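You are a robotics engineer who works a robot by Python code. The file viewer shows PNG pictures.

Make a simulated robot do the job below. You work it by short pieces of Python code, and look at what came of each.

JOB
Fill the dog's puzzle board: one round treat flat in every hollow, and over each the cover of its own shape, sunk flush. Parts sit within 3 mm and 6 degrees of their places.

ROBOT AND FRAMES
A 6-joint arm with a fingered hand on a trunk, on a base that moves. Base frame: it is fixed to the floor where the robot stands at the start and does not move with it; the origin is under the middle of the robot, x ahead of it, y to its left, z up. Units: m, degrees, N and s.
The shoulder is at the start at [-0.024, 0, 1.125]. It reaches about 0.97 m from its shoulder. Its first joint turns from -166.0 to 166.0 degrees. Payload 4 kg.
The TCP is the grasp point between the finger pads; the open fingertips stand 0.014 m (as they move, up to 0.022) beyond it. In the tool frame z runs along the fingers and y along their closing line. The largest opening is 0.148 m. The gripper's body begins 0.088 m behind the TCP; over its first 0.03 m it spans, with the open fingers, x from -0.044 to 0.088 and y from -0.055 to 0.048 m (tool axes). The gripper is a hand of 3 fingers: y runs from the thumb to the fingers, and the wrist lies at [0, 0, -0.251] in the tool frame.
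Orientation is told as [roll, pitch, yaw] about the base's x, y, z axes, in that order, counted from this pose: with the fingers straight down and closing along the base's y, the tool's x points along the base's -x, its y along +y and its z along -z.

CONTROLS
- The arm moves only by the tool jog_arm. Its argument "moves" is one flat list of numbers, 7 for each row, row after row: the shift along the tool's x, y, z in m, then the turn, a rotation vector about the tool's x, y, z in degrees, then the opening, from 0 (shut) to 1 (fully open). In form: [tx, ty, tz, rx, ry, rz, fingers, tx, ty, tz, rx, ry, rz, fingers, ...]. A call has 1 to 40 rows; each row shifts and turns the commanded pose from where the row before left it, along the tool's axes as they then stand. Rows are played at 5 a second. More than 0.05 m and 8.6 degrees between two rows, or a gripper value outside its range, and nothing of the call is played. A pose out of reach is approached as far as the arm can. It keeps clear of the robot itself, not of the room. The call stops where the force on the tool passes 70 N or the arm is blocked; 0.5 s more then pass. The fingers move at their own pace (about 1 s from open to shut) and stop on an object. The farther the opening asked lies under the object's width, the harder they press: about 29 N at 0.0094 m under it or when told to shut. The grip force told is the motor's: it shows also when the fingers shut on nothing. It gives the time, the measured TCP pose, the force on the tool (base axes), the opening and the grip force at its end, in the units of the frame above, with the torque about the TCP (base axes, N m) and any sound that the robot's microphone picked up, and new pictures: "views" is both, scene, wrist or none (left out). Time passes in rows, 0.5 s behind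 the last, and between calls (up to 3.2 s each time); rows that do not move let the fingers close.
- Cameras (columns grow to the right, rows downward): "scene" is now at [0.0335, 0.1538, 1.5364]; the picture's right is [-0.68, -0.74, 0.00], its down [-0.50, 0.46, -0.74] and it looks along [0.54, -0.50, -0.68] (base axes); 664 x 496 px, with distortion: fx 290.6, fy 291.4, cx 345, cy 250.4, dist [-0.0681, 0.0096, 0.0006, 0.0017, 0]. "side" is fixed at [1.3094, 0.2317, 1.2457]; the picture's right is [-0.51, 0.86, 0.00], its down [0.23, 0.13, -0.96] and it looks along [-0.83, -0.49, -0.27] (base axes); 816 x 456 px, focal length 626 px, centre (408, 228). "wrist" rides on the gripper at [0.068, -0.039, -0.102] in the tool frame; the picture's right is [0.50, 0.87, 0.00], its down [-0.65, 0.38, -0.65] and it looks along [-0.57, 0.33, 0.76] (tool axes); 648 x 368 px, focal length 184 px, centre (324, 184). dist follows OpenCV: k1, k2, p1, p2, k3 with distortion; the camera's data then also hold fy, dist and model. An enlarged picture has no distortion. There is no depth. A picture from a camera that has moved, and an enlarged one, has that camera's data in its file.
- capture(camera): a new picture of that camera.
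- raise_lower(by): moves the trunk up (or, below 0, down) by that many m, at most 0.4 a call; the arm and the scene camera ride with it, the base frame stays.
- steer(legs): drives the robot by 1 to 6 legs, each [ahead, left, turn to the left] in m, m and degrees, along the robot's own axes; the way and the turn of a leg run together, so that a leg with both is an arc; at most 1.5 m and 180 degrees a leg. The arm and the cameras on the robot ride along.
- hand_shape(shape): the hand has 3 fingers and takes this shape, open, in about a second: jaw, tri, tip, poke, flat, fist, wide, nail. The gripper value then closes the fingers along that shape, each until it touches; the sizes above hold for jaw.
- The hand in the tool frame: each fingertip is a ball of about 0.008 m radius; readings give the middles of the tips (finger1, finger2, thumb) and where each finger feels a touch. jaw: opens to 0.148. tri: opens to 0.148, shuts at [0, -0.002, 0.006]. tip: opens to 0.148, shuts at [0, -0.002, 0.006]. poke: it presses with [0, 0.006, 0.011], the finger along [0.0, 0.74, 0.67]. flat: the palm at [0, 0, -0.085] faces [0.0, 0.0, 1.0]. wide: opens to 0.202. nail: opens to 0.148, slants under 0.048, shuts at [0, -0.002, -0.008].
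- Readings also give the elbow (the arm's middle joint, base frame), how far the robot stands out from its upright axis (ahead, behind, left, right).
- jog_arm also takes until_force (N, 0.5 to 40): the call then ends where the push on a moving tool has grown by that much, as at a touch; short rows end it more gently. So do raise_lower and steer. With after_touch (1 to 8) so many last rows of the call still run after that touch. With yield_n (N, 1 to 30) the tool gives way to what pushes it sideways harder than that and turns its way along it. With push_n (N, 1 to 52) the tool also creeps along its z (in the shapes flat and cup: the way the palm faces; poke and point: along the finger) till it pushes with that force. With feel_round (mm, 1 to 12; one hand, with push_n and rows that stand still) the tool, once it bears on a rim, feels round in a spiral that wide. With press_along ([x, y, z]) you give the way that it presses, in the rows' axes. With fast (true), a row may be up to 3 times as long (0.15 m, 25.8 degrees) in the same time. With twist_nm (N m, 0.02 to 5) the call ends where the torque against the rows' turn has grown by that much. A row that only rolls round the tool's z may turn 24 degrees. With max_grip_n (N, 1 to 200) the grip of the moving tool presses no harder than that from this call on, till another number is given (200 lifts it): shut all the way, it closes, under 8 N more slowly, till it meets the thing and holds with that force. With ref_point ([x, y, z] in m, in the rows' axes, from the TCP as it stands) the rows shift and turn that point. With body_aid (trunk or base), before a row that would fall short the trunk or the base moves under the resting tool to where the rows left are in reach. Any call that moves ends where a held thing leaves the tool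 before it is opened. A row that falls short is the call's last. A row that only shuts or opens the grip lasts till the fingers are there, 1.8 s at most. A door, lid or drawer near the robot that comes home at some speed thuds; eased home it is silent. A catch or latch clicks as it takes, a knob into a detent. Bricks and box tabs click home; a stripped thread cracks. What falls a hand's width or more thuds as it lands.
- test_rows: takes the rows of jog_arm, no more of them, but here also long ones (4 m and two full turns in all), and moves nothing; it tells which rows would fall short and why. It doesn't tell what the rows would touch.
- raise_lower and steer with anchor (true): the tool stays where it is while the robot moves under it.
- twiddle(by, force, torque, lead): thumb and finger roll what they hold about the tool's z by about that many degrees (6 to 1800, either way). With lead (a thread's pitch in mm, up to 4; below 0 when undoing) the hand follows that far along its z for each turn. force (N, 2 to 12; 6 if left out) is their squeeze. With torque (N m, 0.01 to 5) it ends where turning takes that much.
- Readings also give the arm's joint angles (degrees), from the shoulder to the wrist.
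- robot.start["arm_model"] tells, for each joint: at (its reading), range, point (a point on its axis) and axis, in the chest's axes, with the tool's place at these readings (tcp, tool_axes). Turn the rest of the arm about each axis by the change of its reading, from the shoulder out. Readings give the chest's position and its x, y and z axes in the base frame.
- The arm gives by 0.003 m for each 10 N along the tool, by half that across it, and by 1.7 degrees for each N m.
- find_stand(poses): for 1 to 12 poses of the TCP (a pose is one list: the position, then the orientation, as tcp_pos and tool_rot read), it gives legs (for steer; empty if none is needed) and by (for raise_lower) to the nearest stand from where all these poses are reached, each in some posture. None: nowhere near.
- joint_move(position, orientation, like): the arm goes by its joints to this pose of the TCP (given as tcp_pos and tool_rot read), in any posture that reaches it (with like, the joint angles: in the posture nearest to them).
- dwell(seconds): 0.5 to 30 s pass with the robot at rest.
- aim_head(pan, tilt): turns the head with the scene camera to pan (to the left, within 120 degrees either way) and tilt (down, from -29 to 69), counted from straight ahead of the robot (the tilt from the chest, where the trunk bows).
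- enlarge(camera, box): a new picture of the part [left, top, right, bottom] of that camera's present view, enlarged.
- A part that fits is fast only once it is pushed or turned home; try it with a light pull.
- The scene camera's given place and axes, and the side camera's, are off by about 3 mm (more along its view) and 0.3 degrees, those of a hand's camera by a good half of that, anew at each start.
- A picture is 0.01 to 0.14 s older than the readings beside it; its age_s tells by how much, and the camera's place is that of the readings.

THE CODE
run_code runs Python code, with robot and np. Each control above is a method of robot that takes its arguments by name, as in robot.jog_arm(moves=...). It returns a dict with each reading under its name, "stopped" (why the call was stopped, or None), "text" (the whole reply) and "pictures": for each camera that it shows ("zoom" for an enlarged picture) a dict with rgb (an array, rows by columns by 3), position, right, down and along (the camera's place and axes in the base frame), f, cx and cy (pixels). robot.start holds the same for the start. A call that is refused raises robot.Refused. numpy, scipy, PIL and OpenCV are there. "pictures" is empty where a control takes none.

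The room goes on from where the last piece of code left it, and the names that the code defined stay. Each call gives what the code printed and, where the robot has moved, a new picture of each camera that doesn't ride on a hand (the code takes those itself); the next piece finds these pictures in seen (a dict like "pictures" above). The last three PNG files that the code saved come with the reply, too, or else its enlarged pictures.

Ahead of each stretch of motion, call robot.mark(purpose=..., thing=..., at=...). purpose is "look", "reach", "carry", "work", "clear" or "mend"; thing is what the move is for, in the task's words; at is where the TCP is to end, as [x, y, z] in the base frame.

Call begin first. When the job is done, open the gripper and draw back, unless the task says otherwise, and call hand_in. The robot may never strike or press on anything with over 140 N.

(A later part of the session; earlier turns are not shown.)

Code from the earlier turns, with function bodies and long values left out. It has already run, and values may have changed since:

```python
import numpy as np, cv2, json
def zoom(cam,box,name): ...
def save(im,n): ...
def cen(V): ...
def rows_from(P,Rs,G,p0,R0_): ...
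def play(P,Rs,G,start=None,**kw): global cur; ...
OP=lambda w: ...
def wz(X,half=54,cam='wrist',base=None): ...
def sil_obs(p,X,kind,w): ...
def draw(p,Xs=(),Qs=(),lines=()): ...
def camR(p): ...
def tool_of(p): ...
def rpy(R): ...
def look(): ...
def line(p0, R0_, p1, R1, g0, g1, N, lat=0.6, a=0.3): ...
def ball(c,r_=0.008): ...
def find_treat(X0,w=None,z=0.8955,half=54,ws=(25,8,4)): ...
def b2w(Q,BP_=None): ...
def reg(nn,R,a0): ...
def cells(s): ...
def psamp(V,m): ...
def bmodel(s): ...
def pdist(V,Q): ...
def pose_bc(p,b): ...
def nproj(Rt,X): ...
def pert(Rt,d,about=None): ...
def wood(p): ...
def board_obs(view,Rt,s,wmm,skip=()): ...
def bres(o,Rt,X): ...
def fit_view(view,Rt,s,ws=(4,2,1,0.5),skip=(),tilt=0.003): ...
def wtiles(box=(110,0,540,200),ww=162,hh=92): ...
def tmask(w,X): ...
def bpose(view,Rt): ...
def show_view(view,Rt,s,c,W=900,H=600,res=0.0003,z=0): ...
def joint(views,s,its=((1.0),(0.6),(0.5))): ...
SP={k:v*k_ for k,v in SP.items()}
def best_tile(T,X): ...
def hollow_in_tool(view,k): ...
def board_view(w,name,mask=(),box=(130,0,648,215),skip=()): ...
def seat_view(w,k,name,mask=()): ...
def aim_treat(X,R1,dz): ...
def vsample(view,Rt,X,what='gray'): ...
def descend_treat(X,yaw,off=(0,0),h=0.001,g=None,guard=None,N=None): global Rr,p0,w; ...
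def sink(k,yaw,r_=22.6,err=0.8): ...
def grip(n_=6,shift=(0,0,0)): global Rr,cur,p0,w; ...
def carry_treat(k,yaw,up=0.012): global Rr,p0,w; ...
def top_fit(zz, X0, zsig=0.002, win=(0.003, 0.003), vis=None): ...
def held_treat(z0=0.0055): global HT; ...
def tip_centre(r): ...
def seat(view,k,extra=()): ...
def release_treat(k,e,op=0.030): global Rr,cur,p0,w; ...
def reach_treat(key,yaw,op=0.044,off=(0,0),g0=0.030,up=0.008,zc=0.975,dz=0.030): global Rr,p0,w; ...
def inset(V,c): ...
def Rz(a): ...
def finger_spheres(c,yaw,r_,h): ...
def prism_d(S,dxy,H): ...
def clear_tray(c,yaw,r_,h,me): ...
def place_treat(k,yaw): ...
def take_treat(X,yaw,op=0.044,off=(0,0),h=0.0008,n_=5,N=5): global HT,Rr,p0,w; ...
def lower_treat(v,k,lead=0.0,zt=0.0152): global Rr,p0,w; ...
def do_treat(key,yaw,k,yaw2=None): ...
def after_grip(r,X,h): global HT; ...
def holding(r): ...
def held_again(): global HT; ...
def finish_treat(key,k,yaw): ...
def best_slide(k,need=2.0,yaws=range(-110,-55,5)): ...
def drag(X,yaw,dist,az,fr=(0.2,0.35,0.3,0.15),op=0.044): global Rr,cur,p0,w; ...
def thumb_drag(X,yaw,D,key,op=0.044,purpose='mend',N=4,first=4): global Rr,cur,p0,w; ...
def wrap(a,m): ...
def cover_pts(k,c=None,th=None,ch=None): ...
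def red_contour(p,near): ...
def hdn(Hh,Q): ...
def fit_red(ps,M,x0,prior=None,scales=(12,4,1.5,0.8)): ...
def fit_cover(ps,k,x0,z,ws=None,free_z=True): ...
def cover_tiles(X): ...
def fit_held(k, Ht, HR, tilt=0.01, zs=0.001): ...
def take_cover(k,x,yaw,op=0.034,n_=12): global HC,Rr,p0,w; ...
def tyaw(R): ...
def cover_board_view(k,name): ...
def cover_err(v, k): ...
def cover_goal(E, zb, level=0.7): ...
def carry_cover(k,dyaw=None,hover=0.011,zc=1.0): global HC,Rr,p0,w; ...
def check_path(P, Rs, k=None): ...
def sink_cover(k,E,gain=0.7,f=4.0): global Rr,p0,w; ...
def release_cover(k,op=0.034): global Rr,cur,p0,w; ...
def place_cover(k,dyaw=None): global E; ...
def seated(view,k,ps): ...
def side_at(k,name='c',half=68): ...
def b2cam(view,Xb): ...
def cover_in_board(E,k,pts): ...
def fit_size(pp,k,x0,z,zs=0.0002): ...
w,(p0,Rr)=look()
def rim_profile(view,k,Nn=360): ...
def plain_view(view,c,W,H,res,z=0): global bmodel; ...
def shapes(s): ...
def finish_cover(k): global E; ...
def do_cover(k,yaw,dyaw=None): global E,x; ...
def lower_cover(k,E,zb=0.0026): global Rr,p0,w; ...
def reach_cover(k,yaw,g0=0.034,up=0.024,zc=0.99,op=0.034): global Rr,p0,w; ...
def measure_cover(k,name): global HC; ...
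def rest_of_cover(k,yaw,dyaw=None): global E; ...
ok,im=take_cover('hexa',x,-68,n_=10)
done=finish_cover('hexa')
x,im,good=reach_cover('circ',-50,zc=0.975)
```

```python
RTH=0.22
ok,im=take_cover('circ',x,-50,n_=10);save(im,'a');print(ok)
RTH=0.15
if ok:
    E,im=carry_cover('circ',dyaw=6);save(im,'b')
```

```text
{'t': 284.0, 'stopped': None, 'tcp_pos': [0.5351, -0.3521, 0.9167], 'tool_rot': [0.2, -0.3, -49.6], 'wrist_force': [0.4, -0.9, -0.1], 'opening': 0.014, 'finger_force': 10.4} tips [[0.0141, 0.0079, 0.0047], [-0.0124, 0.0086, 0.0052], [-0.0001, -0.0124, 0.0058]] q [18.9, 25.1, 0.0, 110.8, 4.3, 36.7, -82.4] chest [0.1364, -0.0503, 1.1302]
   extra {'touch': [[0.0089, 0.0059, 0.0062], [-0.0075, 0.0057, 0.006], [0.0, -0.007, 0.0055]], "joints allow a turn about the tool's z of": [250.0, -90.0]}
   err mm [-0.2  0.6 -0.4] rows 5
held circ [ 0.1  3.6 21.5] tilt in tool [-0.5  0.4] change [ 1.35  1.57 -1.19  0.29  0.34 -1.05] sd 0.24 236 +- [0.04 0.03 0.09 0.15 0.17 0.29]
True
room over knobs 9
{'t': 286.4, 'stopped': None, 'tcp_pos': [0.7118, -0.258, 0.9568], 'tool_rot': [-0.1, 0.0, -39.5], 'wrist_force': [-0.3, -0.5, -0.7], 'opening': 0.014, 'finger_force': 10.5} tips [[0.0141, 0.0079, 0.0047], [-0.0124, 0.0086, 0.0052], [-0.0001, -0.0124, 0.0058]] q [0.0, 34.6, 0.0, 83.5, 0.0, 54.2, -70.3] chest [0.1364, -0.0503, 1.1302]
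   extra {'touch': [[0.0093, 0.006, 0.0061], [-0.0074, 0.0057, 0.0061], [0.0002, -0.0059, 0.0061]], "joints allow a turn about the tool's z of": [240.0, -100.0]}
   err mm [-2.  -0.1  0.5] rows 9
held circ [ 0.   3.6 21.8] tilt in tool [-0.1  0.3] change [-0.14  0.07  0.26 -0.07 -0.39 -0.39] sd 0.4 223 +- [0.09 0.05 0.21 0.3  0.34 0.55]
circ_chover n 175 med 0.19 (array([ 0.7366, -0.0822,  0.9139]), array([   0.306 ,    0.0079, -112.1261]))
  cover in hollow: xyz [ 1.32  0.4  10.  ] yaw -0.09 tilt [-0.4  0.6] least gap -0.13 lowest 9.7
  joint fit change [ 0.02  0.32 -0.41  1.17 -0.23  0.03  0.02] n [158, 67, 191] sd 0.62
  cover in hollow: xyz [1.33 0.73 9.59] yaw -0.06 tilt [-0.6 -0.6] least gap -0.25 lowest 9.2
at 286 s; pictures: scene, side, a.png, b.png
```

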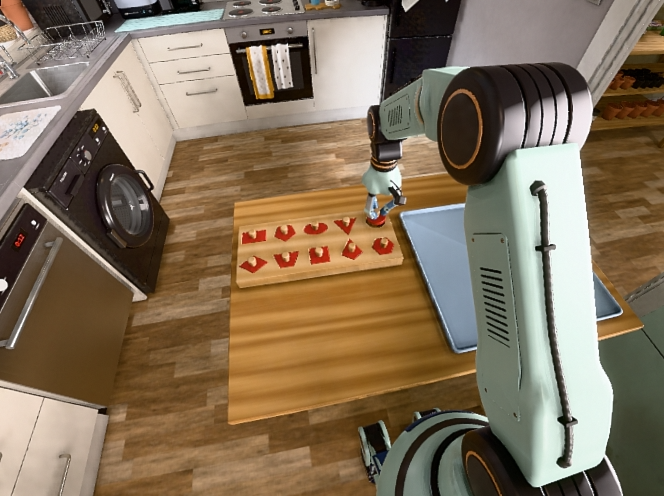

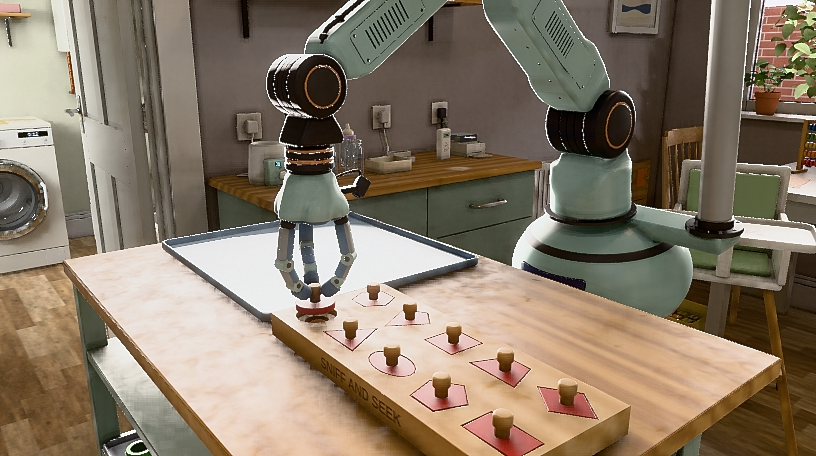

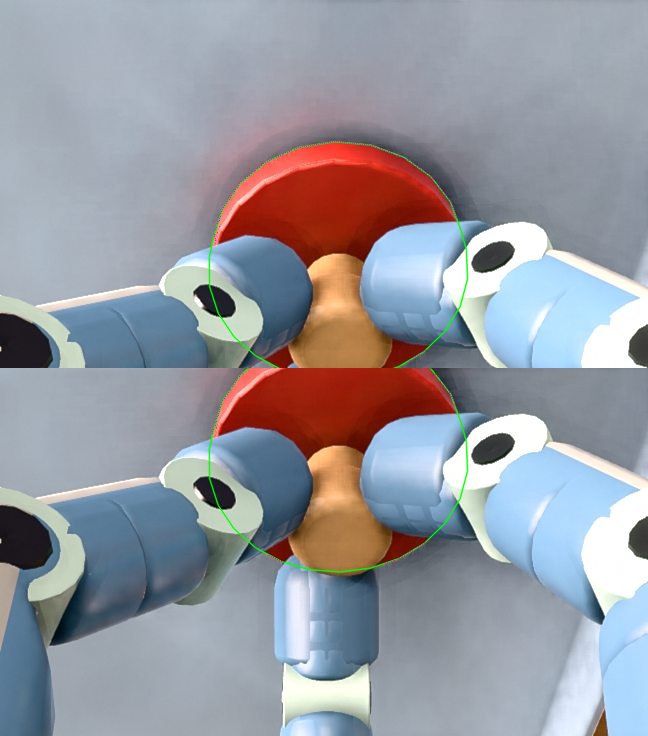

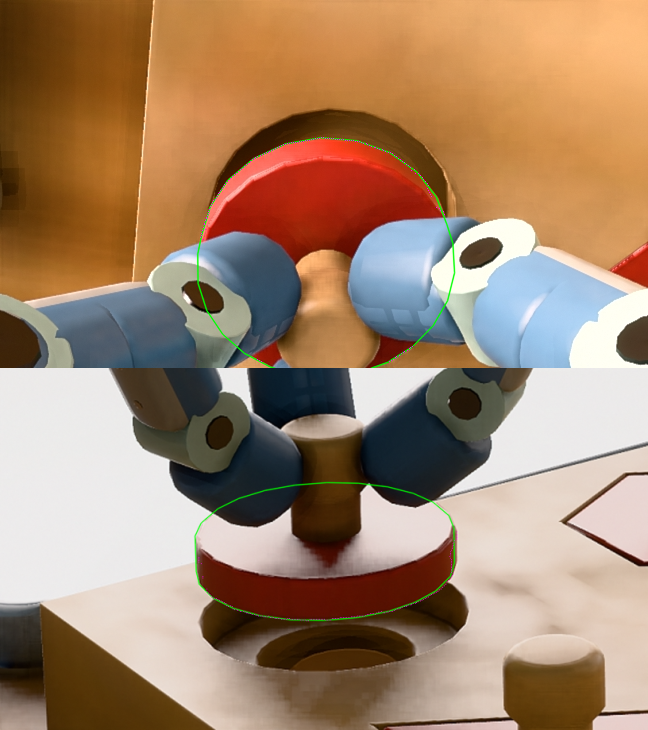

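```python
done=finish_cover('circ');side_at('circ');print(done)
```

```text
{'t': 287.4, 'stopped': None, 'tcp_pos': [0.7146, -0.2569, 0.9489], 'tool_rot': [0.0, 0.3, -39.7], 'wrist_force': [-0.6, -0.3, -0.2], 'opening': 0.014, 'finger_force': 9.8} tips [[0.0141, 0.0079, 0.0047], [-0.0124, 0.0086, 0.0052], [-0.0001, -0.0124, 0.0058]] q [-0.2, 35.5, 0.0, 83.1, 0.1, 54.2, -70.3] chest [0.1363, -0.0503, 1.1302]
   extra {'touch': [[0.0092, 0.0063, 0.0059], [-0.0087, 0.0059, 0.0056], [0.0007, -0.0062, 0.0062]], "joints allow a turn about the tool's z of": [240.0, -100.0]}
   err mm [2.  0.7 1. ] rows 3
held circ [-0.1  3.7 22. ] tilt in tool [0.4 0.6] change [ 0.   -0.02 -0.14  0.36  0.66  0.17] sd 0.38 218 +- [0.09 0.04 0.21 0.3  0.4  0.51]
circ_clow n 167 med 0.16 (array([ 0.7373, -0.0821,  0.9143]), array([   0.2924,    0.0626, -112.139 ]))
  cover in hollow: xyz [-0.42  0.75  3.  ] yaw -0.24 tilt [-0.7  0.5] least gap 0.38 lowest 2.6
  joint fit change [ 0.03  0.05 -0.04  0.49  0.15  0.17  0.06] n [155, 64, 189] sd 0.51
  cover in hollow: xyz [-0.38  0.79  2.96] yaw -0.07 tilt [-0.5  0. ] least gap 0.36 lowest 2.7
{'t': 288.9, 'stopped': None, 'tcp_pos': [0.7136, -0.2571, 0.9364], 'tool_rot': [0.3, 0.3, -39.2], 'wrist_force': [0.2, 0.7, 3.4], 'opening': 0.0149, 'finger_force': 9.3} tips [[0.0141, 0.0079, 0.0047], [-0.0129, 0.0083, 0.0059], [-0.0001, -0.0124, 0.0058]] q [0.0, 36.3, 0.0, 83.8, 0.6, 52.5, -71.1] chest [0.1362, -0.0502, 1.1302]
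   extra {'touch': [[0.009, 0.0067, 0.0048], [-0.0085, 0.0061, 0.0062], [0.0003, -0.0076, 0.0058]], "joints allow a turn about the tool's z of": [240.0, -100.0]}
   err mm [0.  0.4 1.2] rows 5
circ_cin n 121 med 0.19 (array([ 0.7365, -0.083 ,  0.9155]), array([   0.3476,    0.1126, -112.1641]))
  hand says: cover top above board by -0.2 mm; offset [-0.1 -0. ]
{'t': 289.9, 'stopped': None, 'tcp_pos': [0.7132, -0.2568, 0.9356], 'tool_rot': [0.3, 0.4, -39.1], 'wrist_force': [0.4, -0.6, 0.2], 'opening': 0.0366, 'finger_force': 0.1} tips [[0.0222, 0.0129, 0.0054], [-0.0224, 0.0125, 0.0064], [0.0002, -0.0251, 0.0061]] q [0.0, 36.4, 0.0, 83.9, 0.6, 52.4, -71.1] chest [0.1363, -0.0503, 1.1302]
   extra {'mean force': [-0.09, 0.08, 1.86], "joints allow a turn about the tool's z of": [240.0, -100.0]}
circ_crel n 111 med 0.21 (array([ 0.7374, -0.0813,  0.9145]), array([   0.2791,    0.2309, -112.2655]))
True
at 290 s; pictures: scene, side, b.png, a.png, c.png
```

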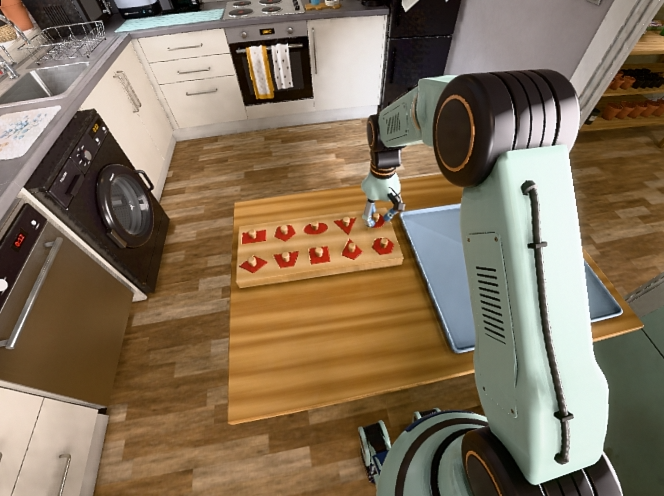

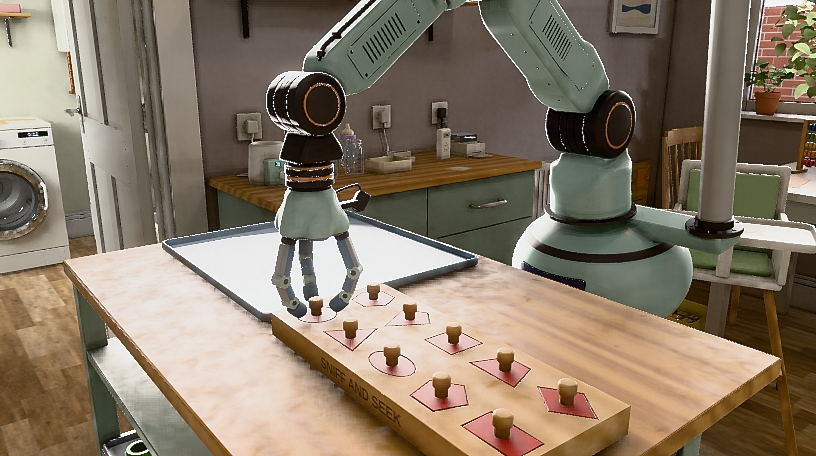

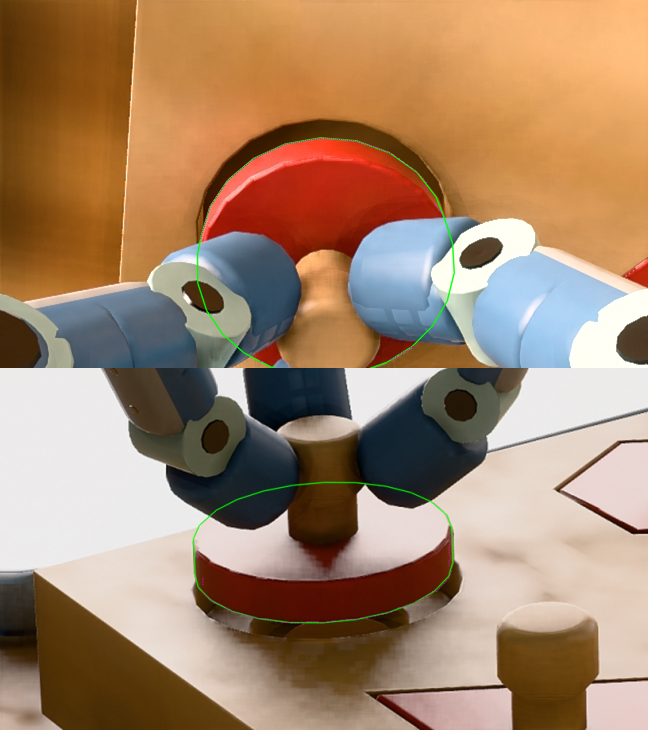

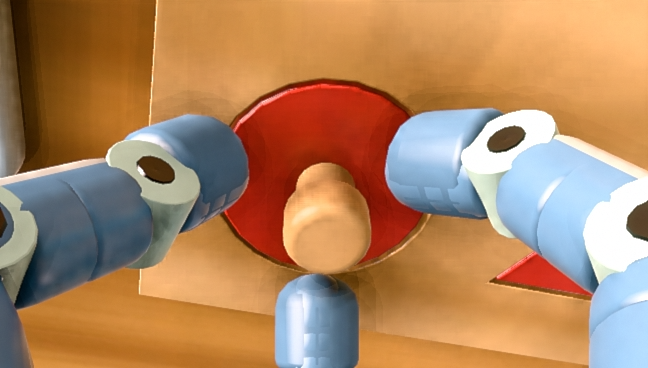

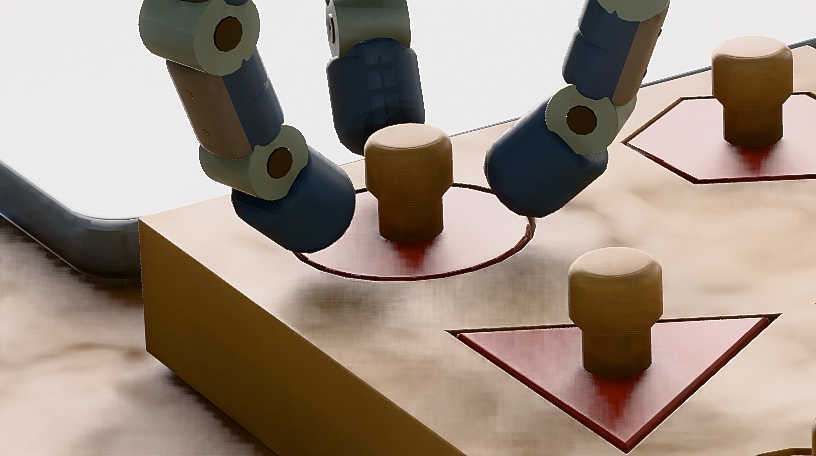

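```python
tgt=np.array([0.56,-0.33,1.07]);yaw=tyaw(Rr)
u=np.linspace(0,1,11)[1:];s_=3*u**2-2*u**3
P=[];G=[]
for s in s_:
    z=p0[2]+(tgt[2]-p0[2])*(1-(1-s)**1.8)
    h=np.clip((s-0.15)/0.85,0,1)**1.5
    P.append(np.r_[p0[:2]+(tgt[:2]-p0[:2])*h,z]);G.append(OP(0.034)+(1-OP(0.034))*np.clip((s-0.25)/0.7,0,1))
P=np.array(P);G=np.array(G);Rs=[Rr]*len(P)
print(np.round(P,3),np.round(G,2),np.round(np.linalg.norm(np.diff(np.vstack([p0,P]),axis=0),axis=1),3))
tr=robot.test_rows(moves=rows_from(P,Rs,G,p0,Rr))['text'].split('\n')[0];print(tr);assert 'every row' in tr
robot.mark(purpose='clear',thing='puzzle board',at=[float(v) for v in tgt])
r=play(P,Rs,G,start=(p0,Rr));w,(p0,Rr)=look()
zoom('side',[255,270,645,456],'a');zoom('scene',[225,185,415,305],'b');save(w['rgb'],'c')
```

```text
[[ 0.713 -0.257  0.941]
 [ 0.713 -0.257  0.959]
 [ 0.71  -0.258  0.983]
 [ 0.695 -0.265  1.008]
 [ 0.673 -0.276  1.031]
 [ 0.644 -0.29   1.049]
 [ 0.614 -0.304  1.061]
 [ 0.587 -0.317  1.068]
 [ 0.567 -0.326  1.07 ]
 [ 0.56  -0.33   1.07 ]] [0.23 0.23 0.23 0.34 0.5  0.67 0.82 0.94 1.   1.  ] [0.007 0.018 0.024 0.03  0.034 0.036 0.035 0.031 0.022 0.008]
every row is in reach
{'t': 292.4, 'stopped': None, 'tcp_pos': [0.5603, -0.3301, 1.072], 'tool_rot': [0.4, 0.3, -39.2], 'wrist_force': [-0.2, 0.2, -0.4], 'opening': 0.1468, 'finger_force': 0.1} tips [[0.0709, 0.0414, 0.0064], [-0.0713, 0.0408, 0.0063], [-0.0002, -0.0831, 0.0057]] q [15.6, 12.5, 0.0, 100.6, 2.8, 60.0, -87.6] chest [0.1364, -0.0502, 1.1302]
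   extra {"joints allow a turn about the tool's z of": [260.0, -80.0]}
   err mm [ 0.3 -0.1  2. ] rows 10
at 292 s; pictures: scene, side, a.png, b.png, c.png
```

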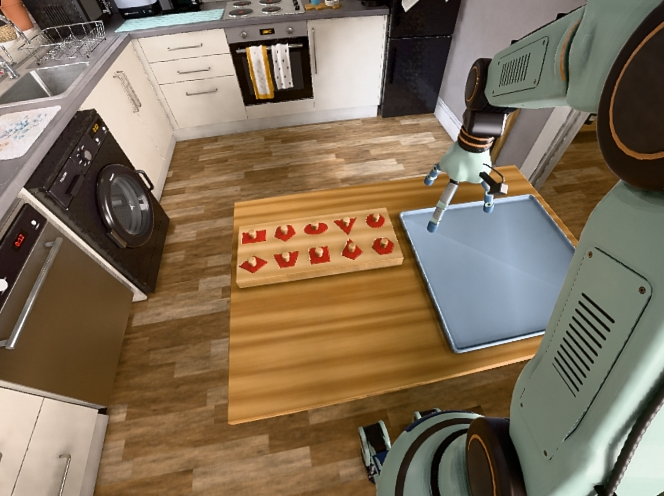

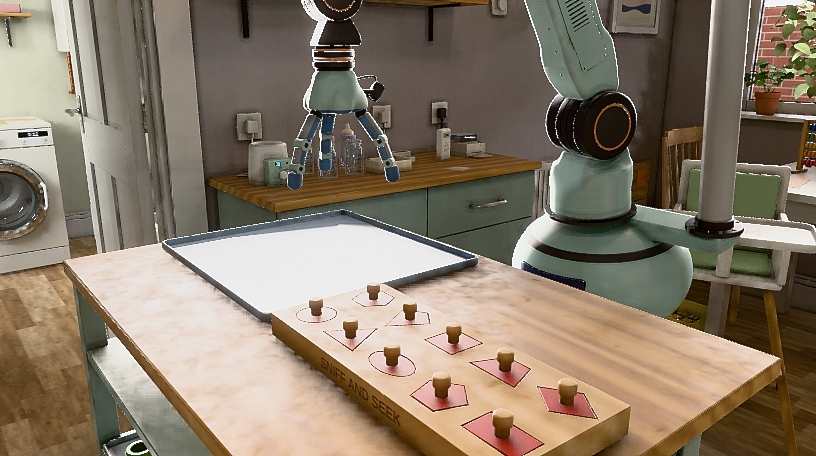

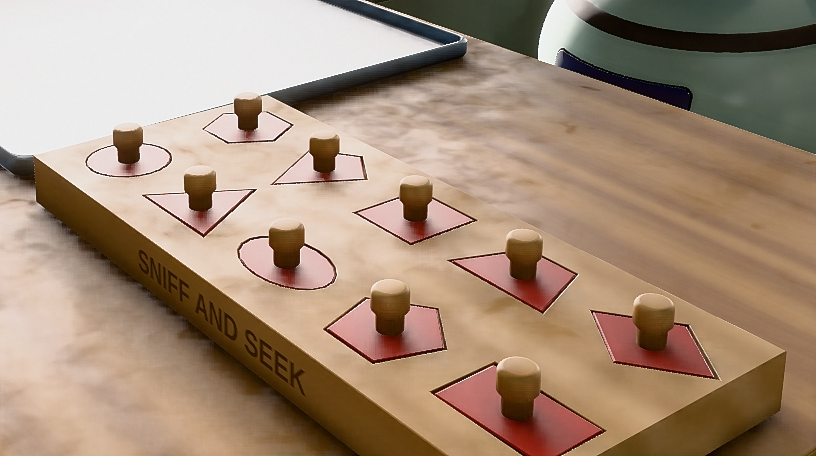

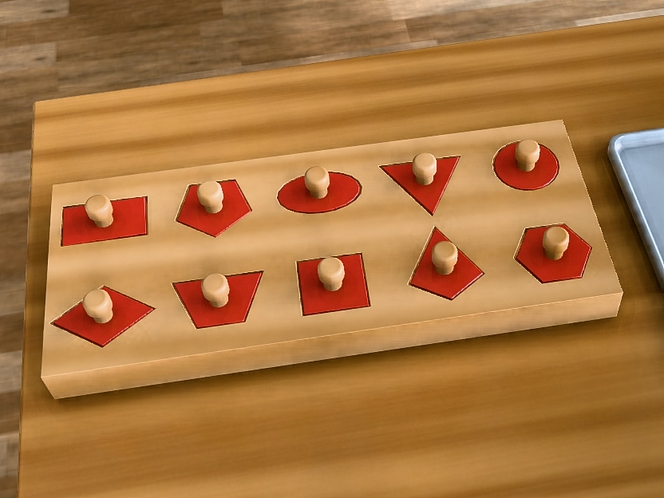

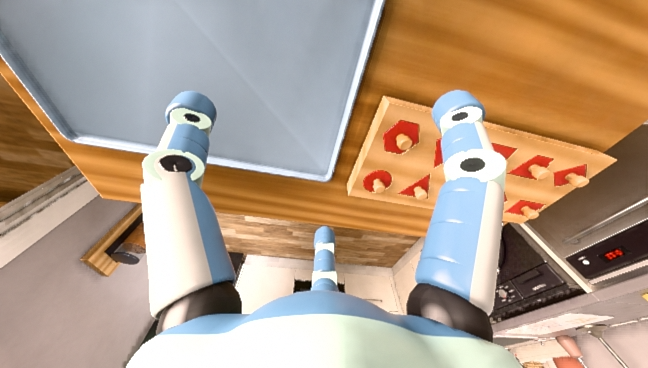

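```python
tiles=[]
for k in ['circ','hexa','tria','kite','elli','squa','pent','trap','rect','rhom']:
    X=b2w(cells(SP)[k]/1000)[0]+[0,0,0.004]
    p=wz(X,half=50,cam='side')
    im=cv2.resize(p['rgb'],(544,304),interpolation=cv2.INTER_AREA).copy();cv2.putText(im,k,(6,22),0,0.7,(0,160,0),2);tiles.append(im)
save(np.vstack([np.hstack(tiles[i:i+2]) for i in (0,2,4)]),'a')
save(np.vstack([np.hstack(tiles[i:i+2]) for i in (6,8)]),'b')
```

```text
at 292 s; pictures: a.png, b.png
```

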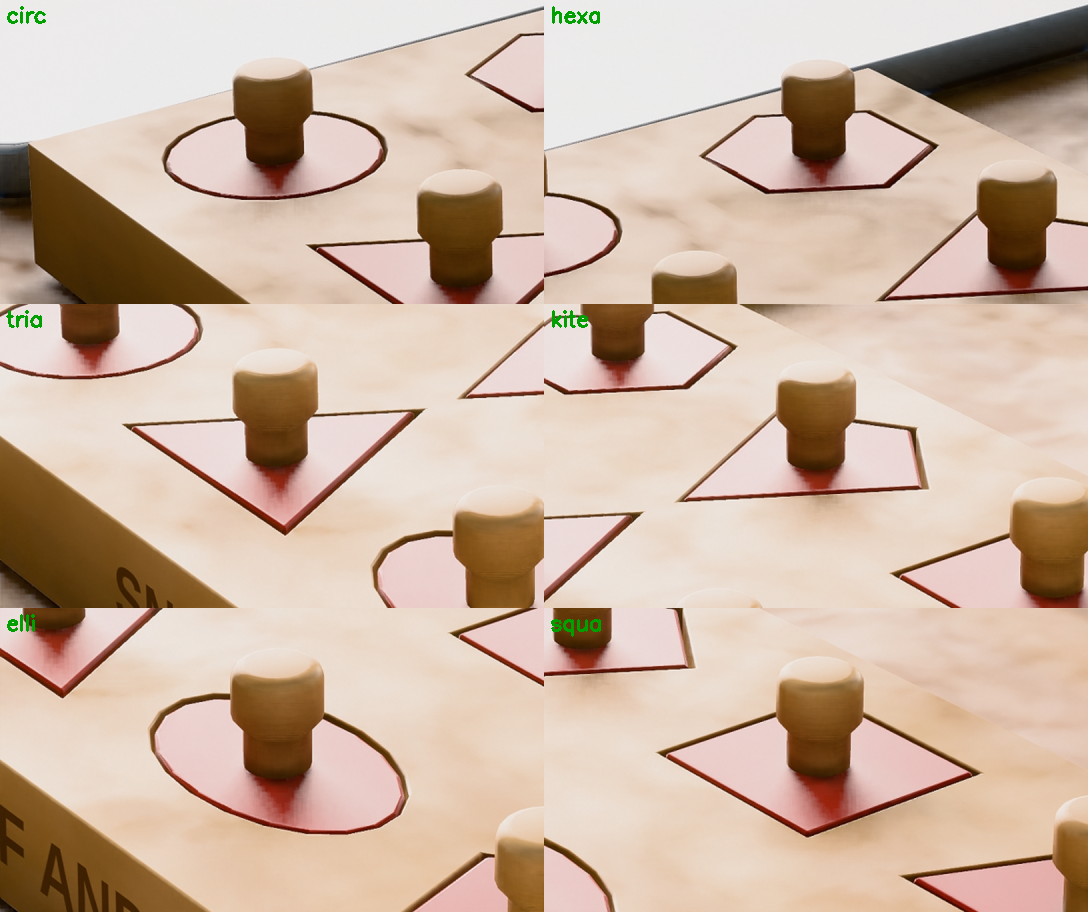

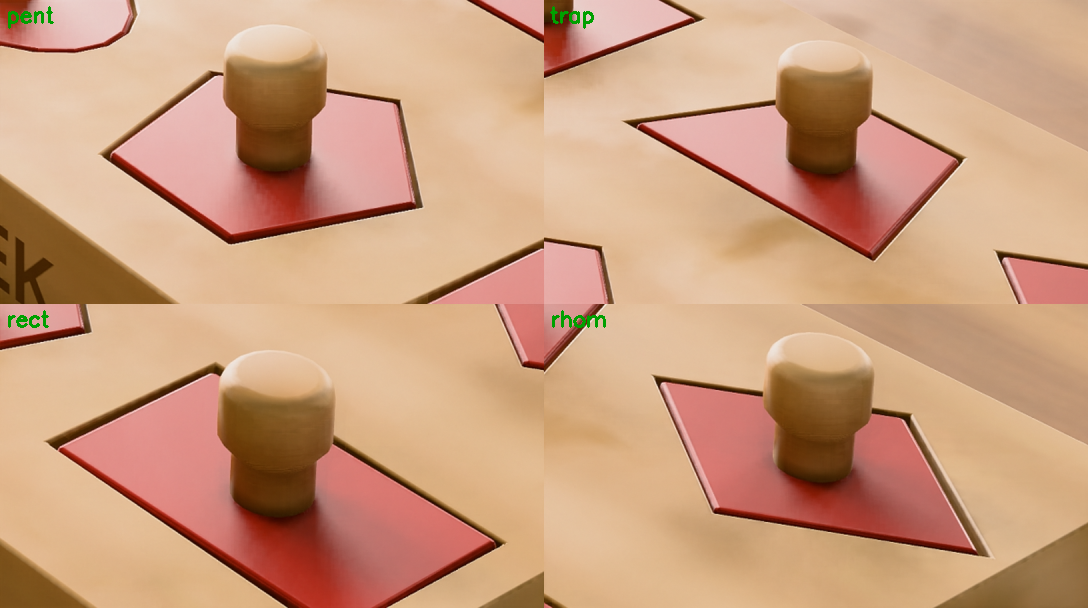

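Request:
hand_in()

```text
Handed in.
```

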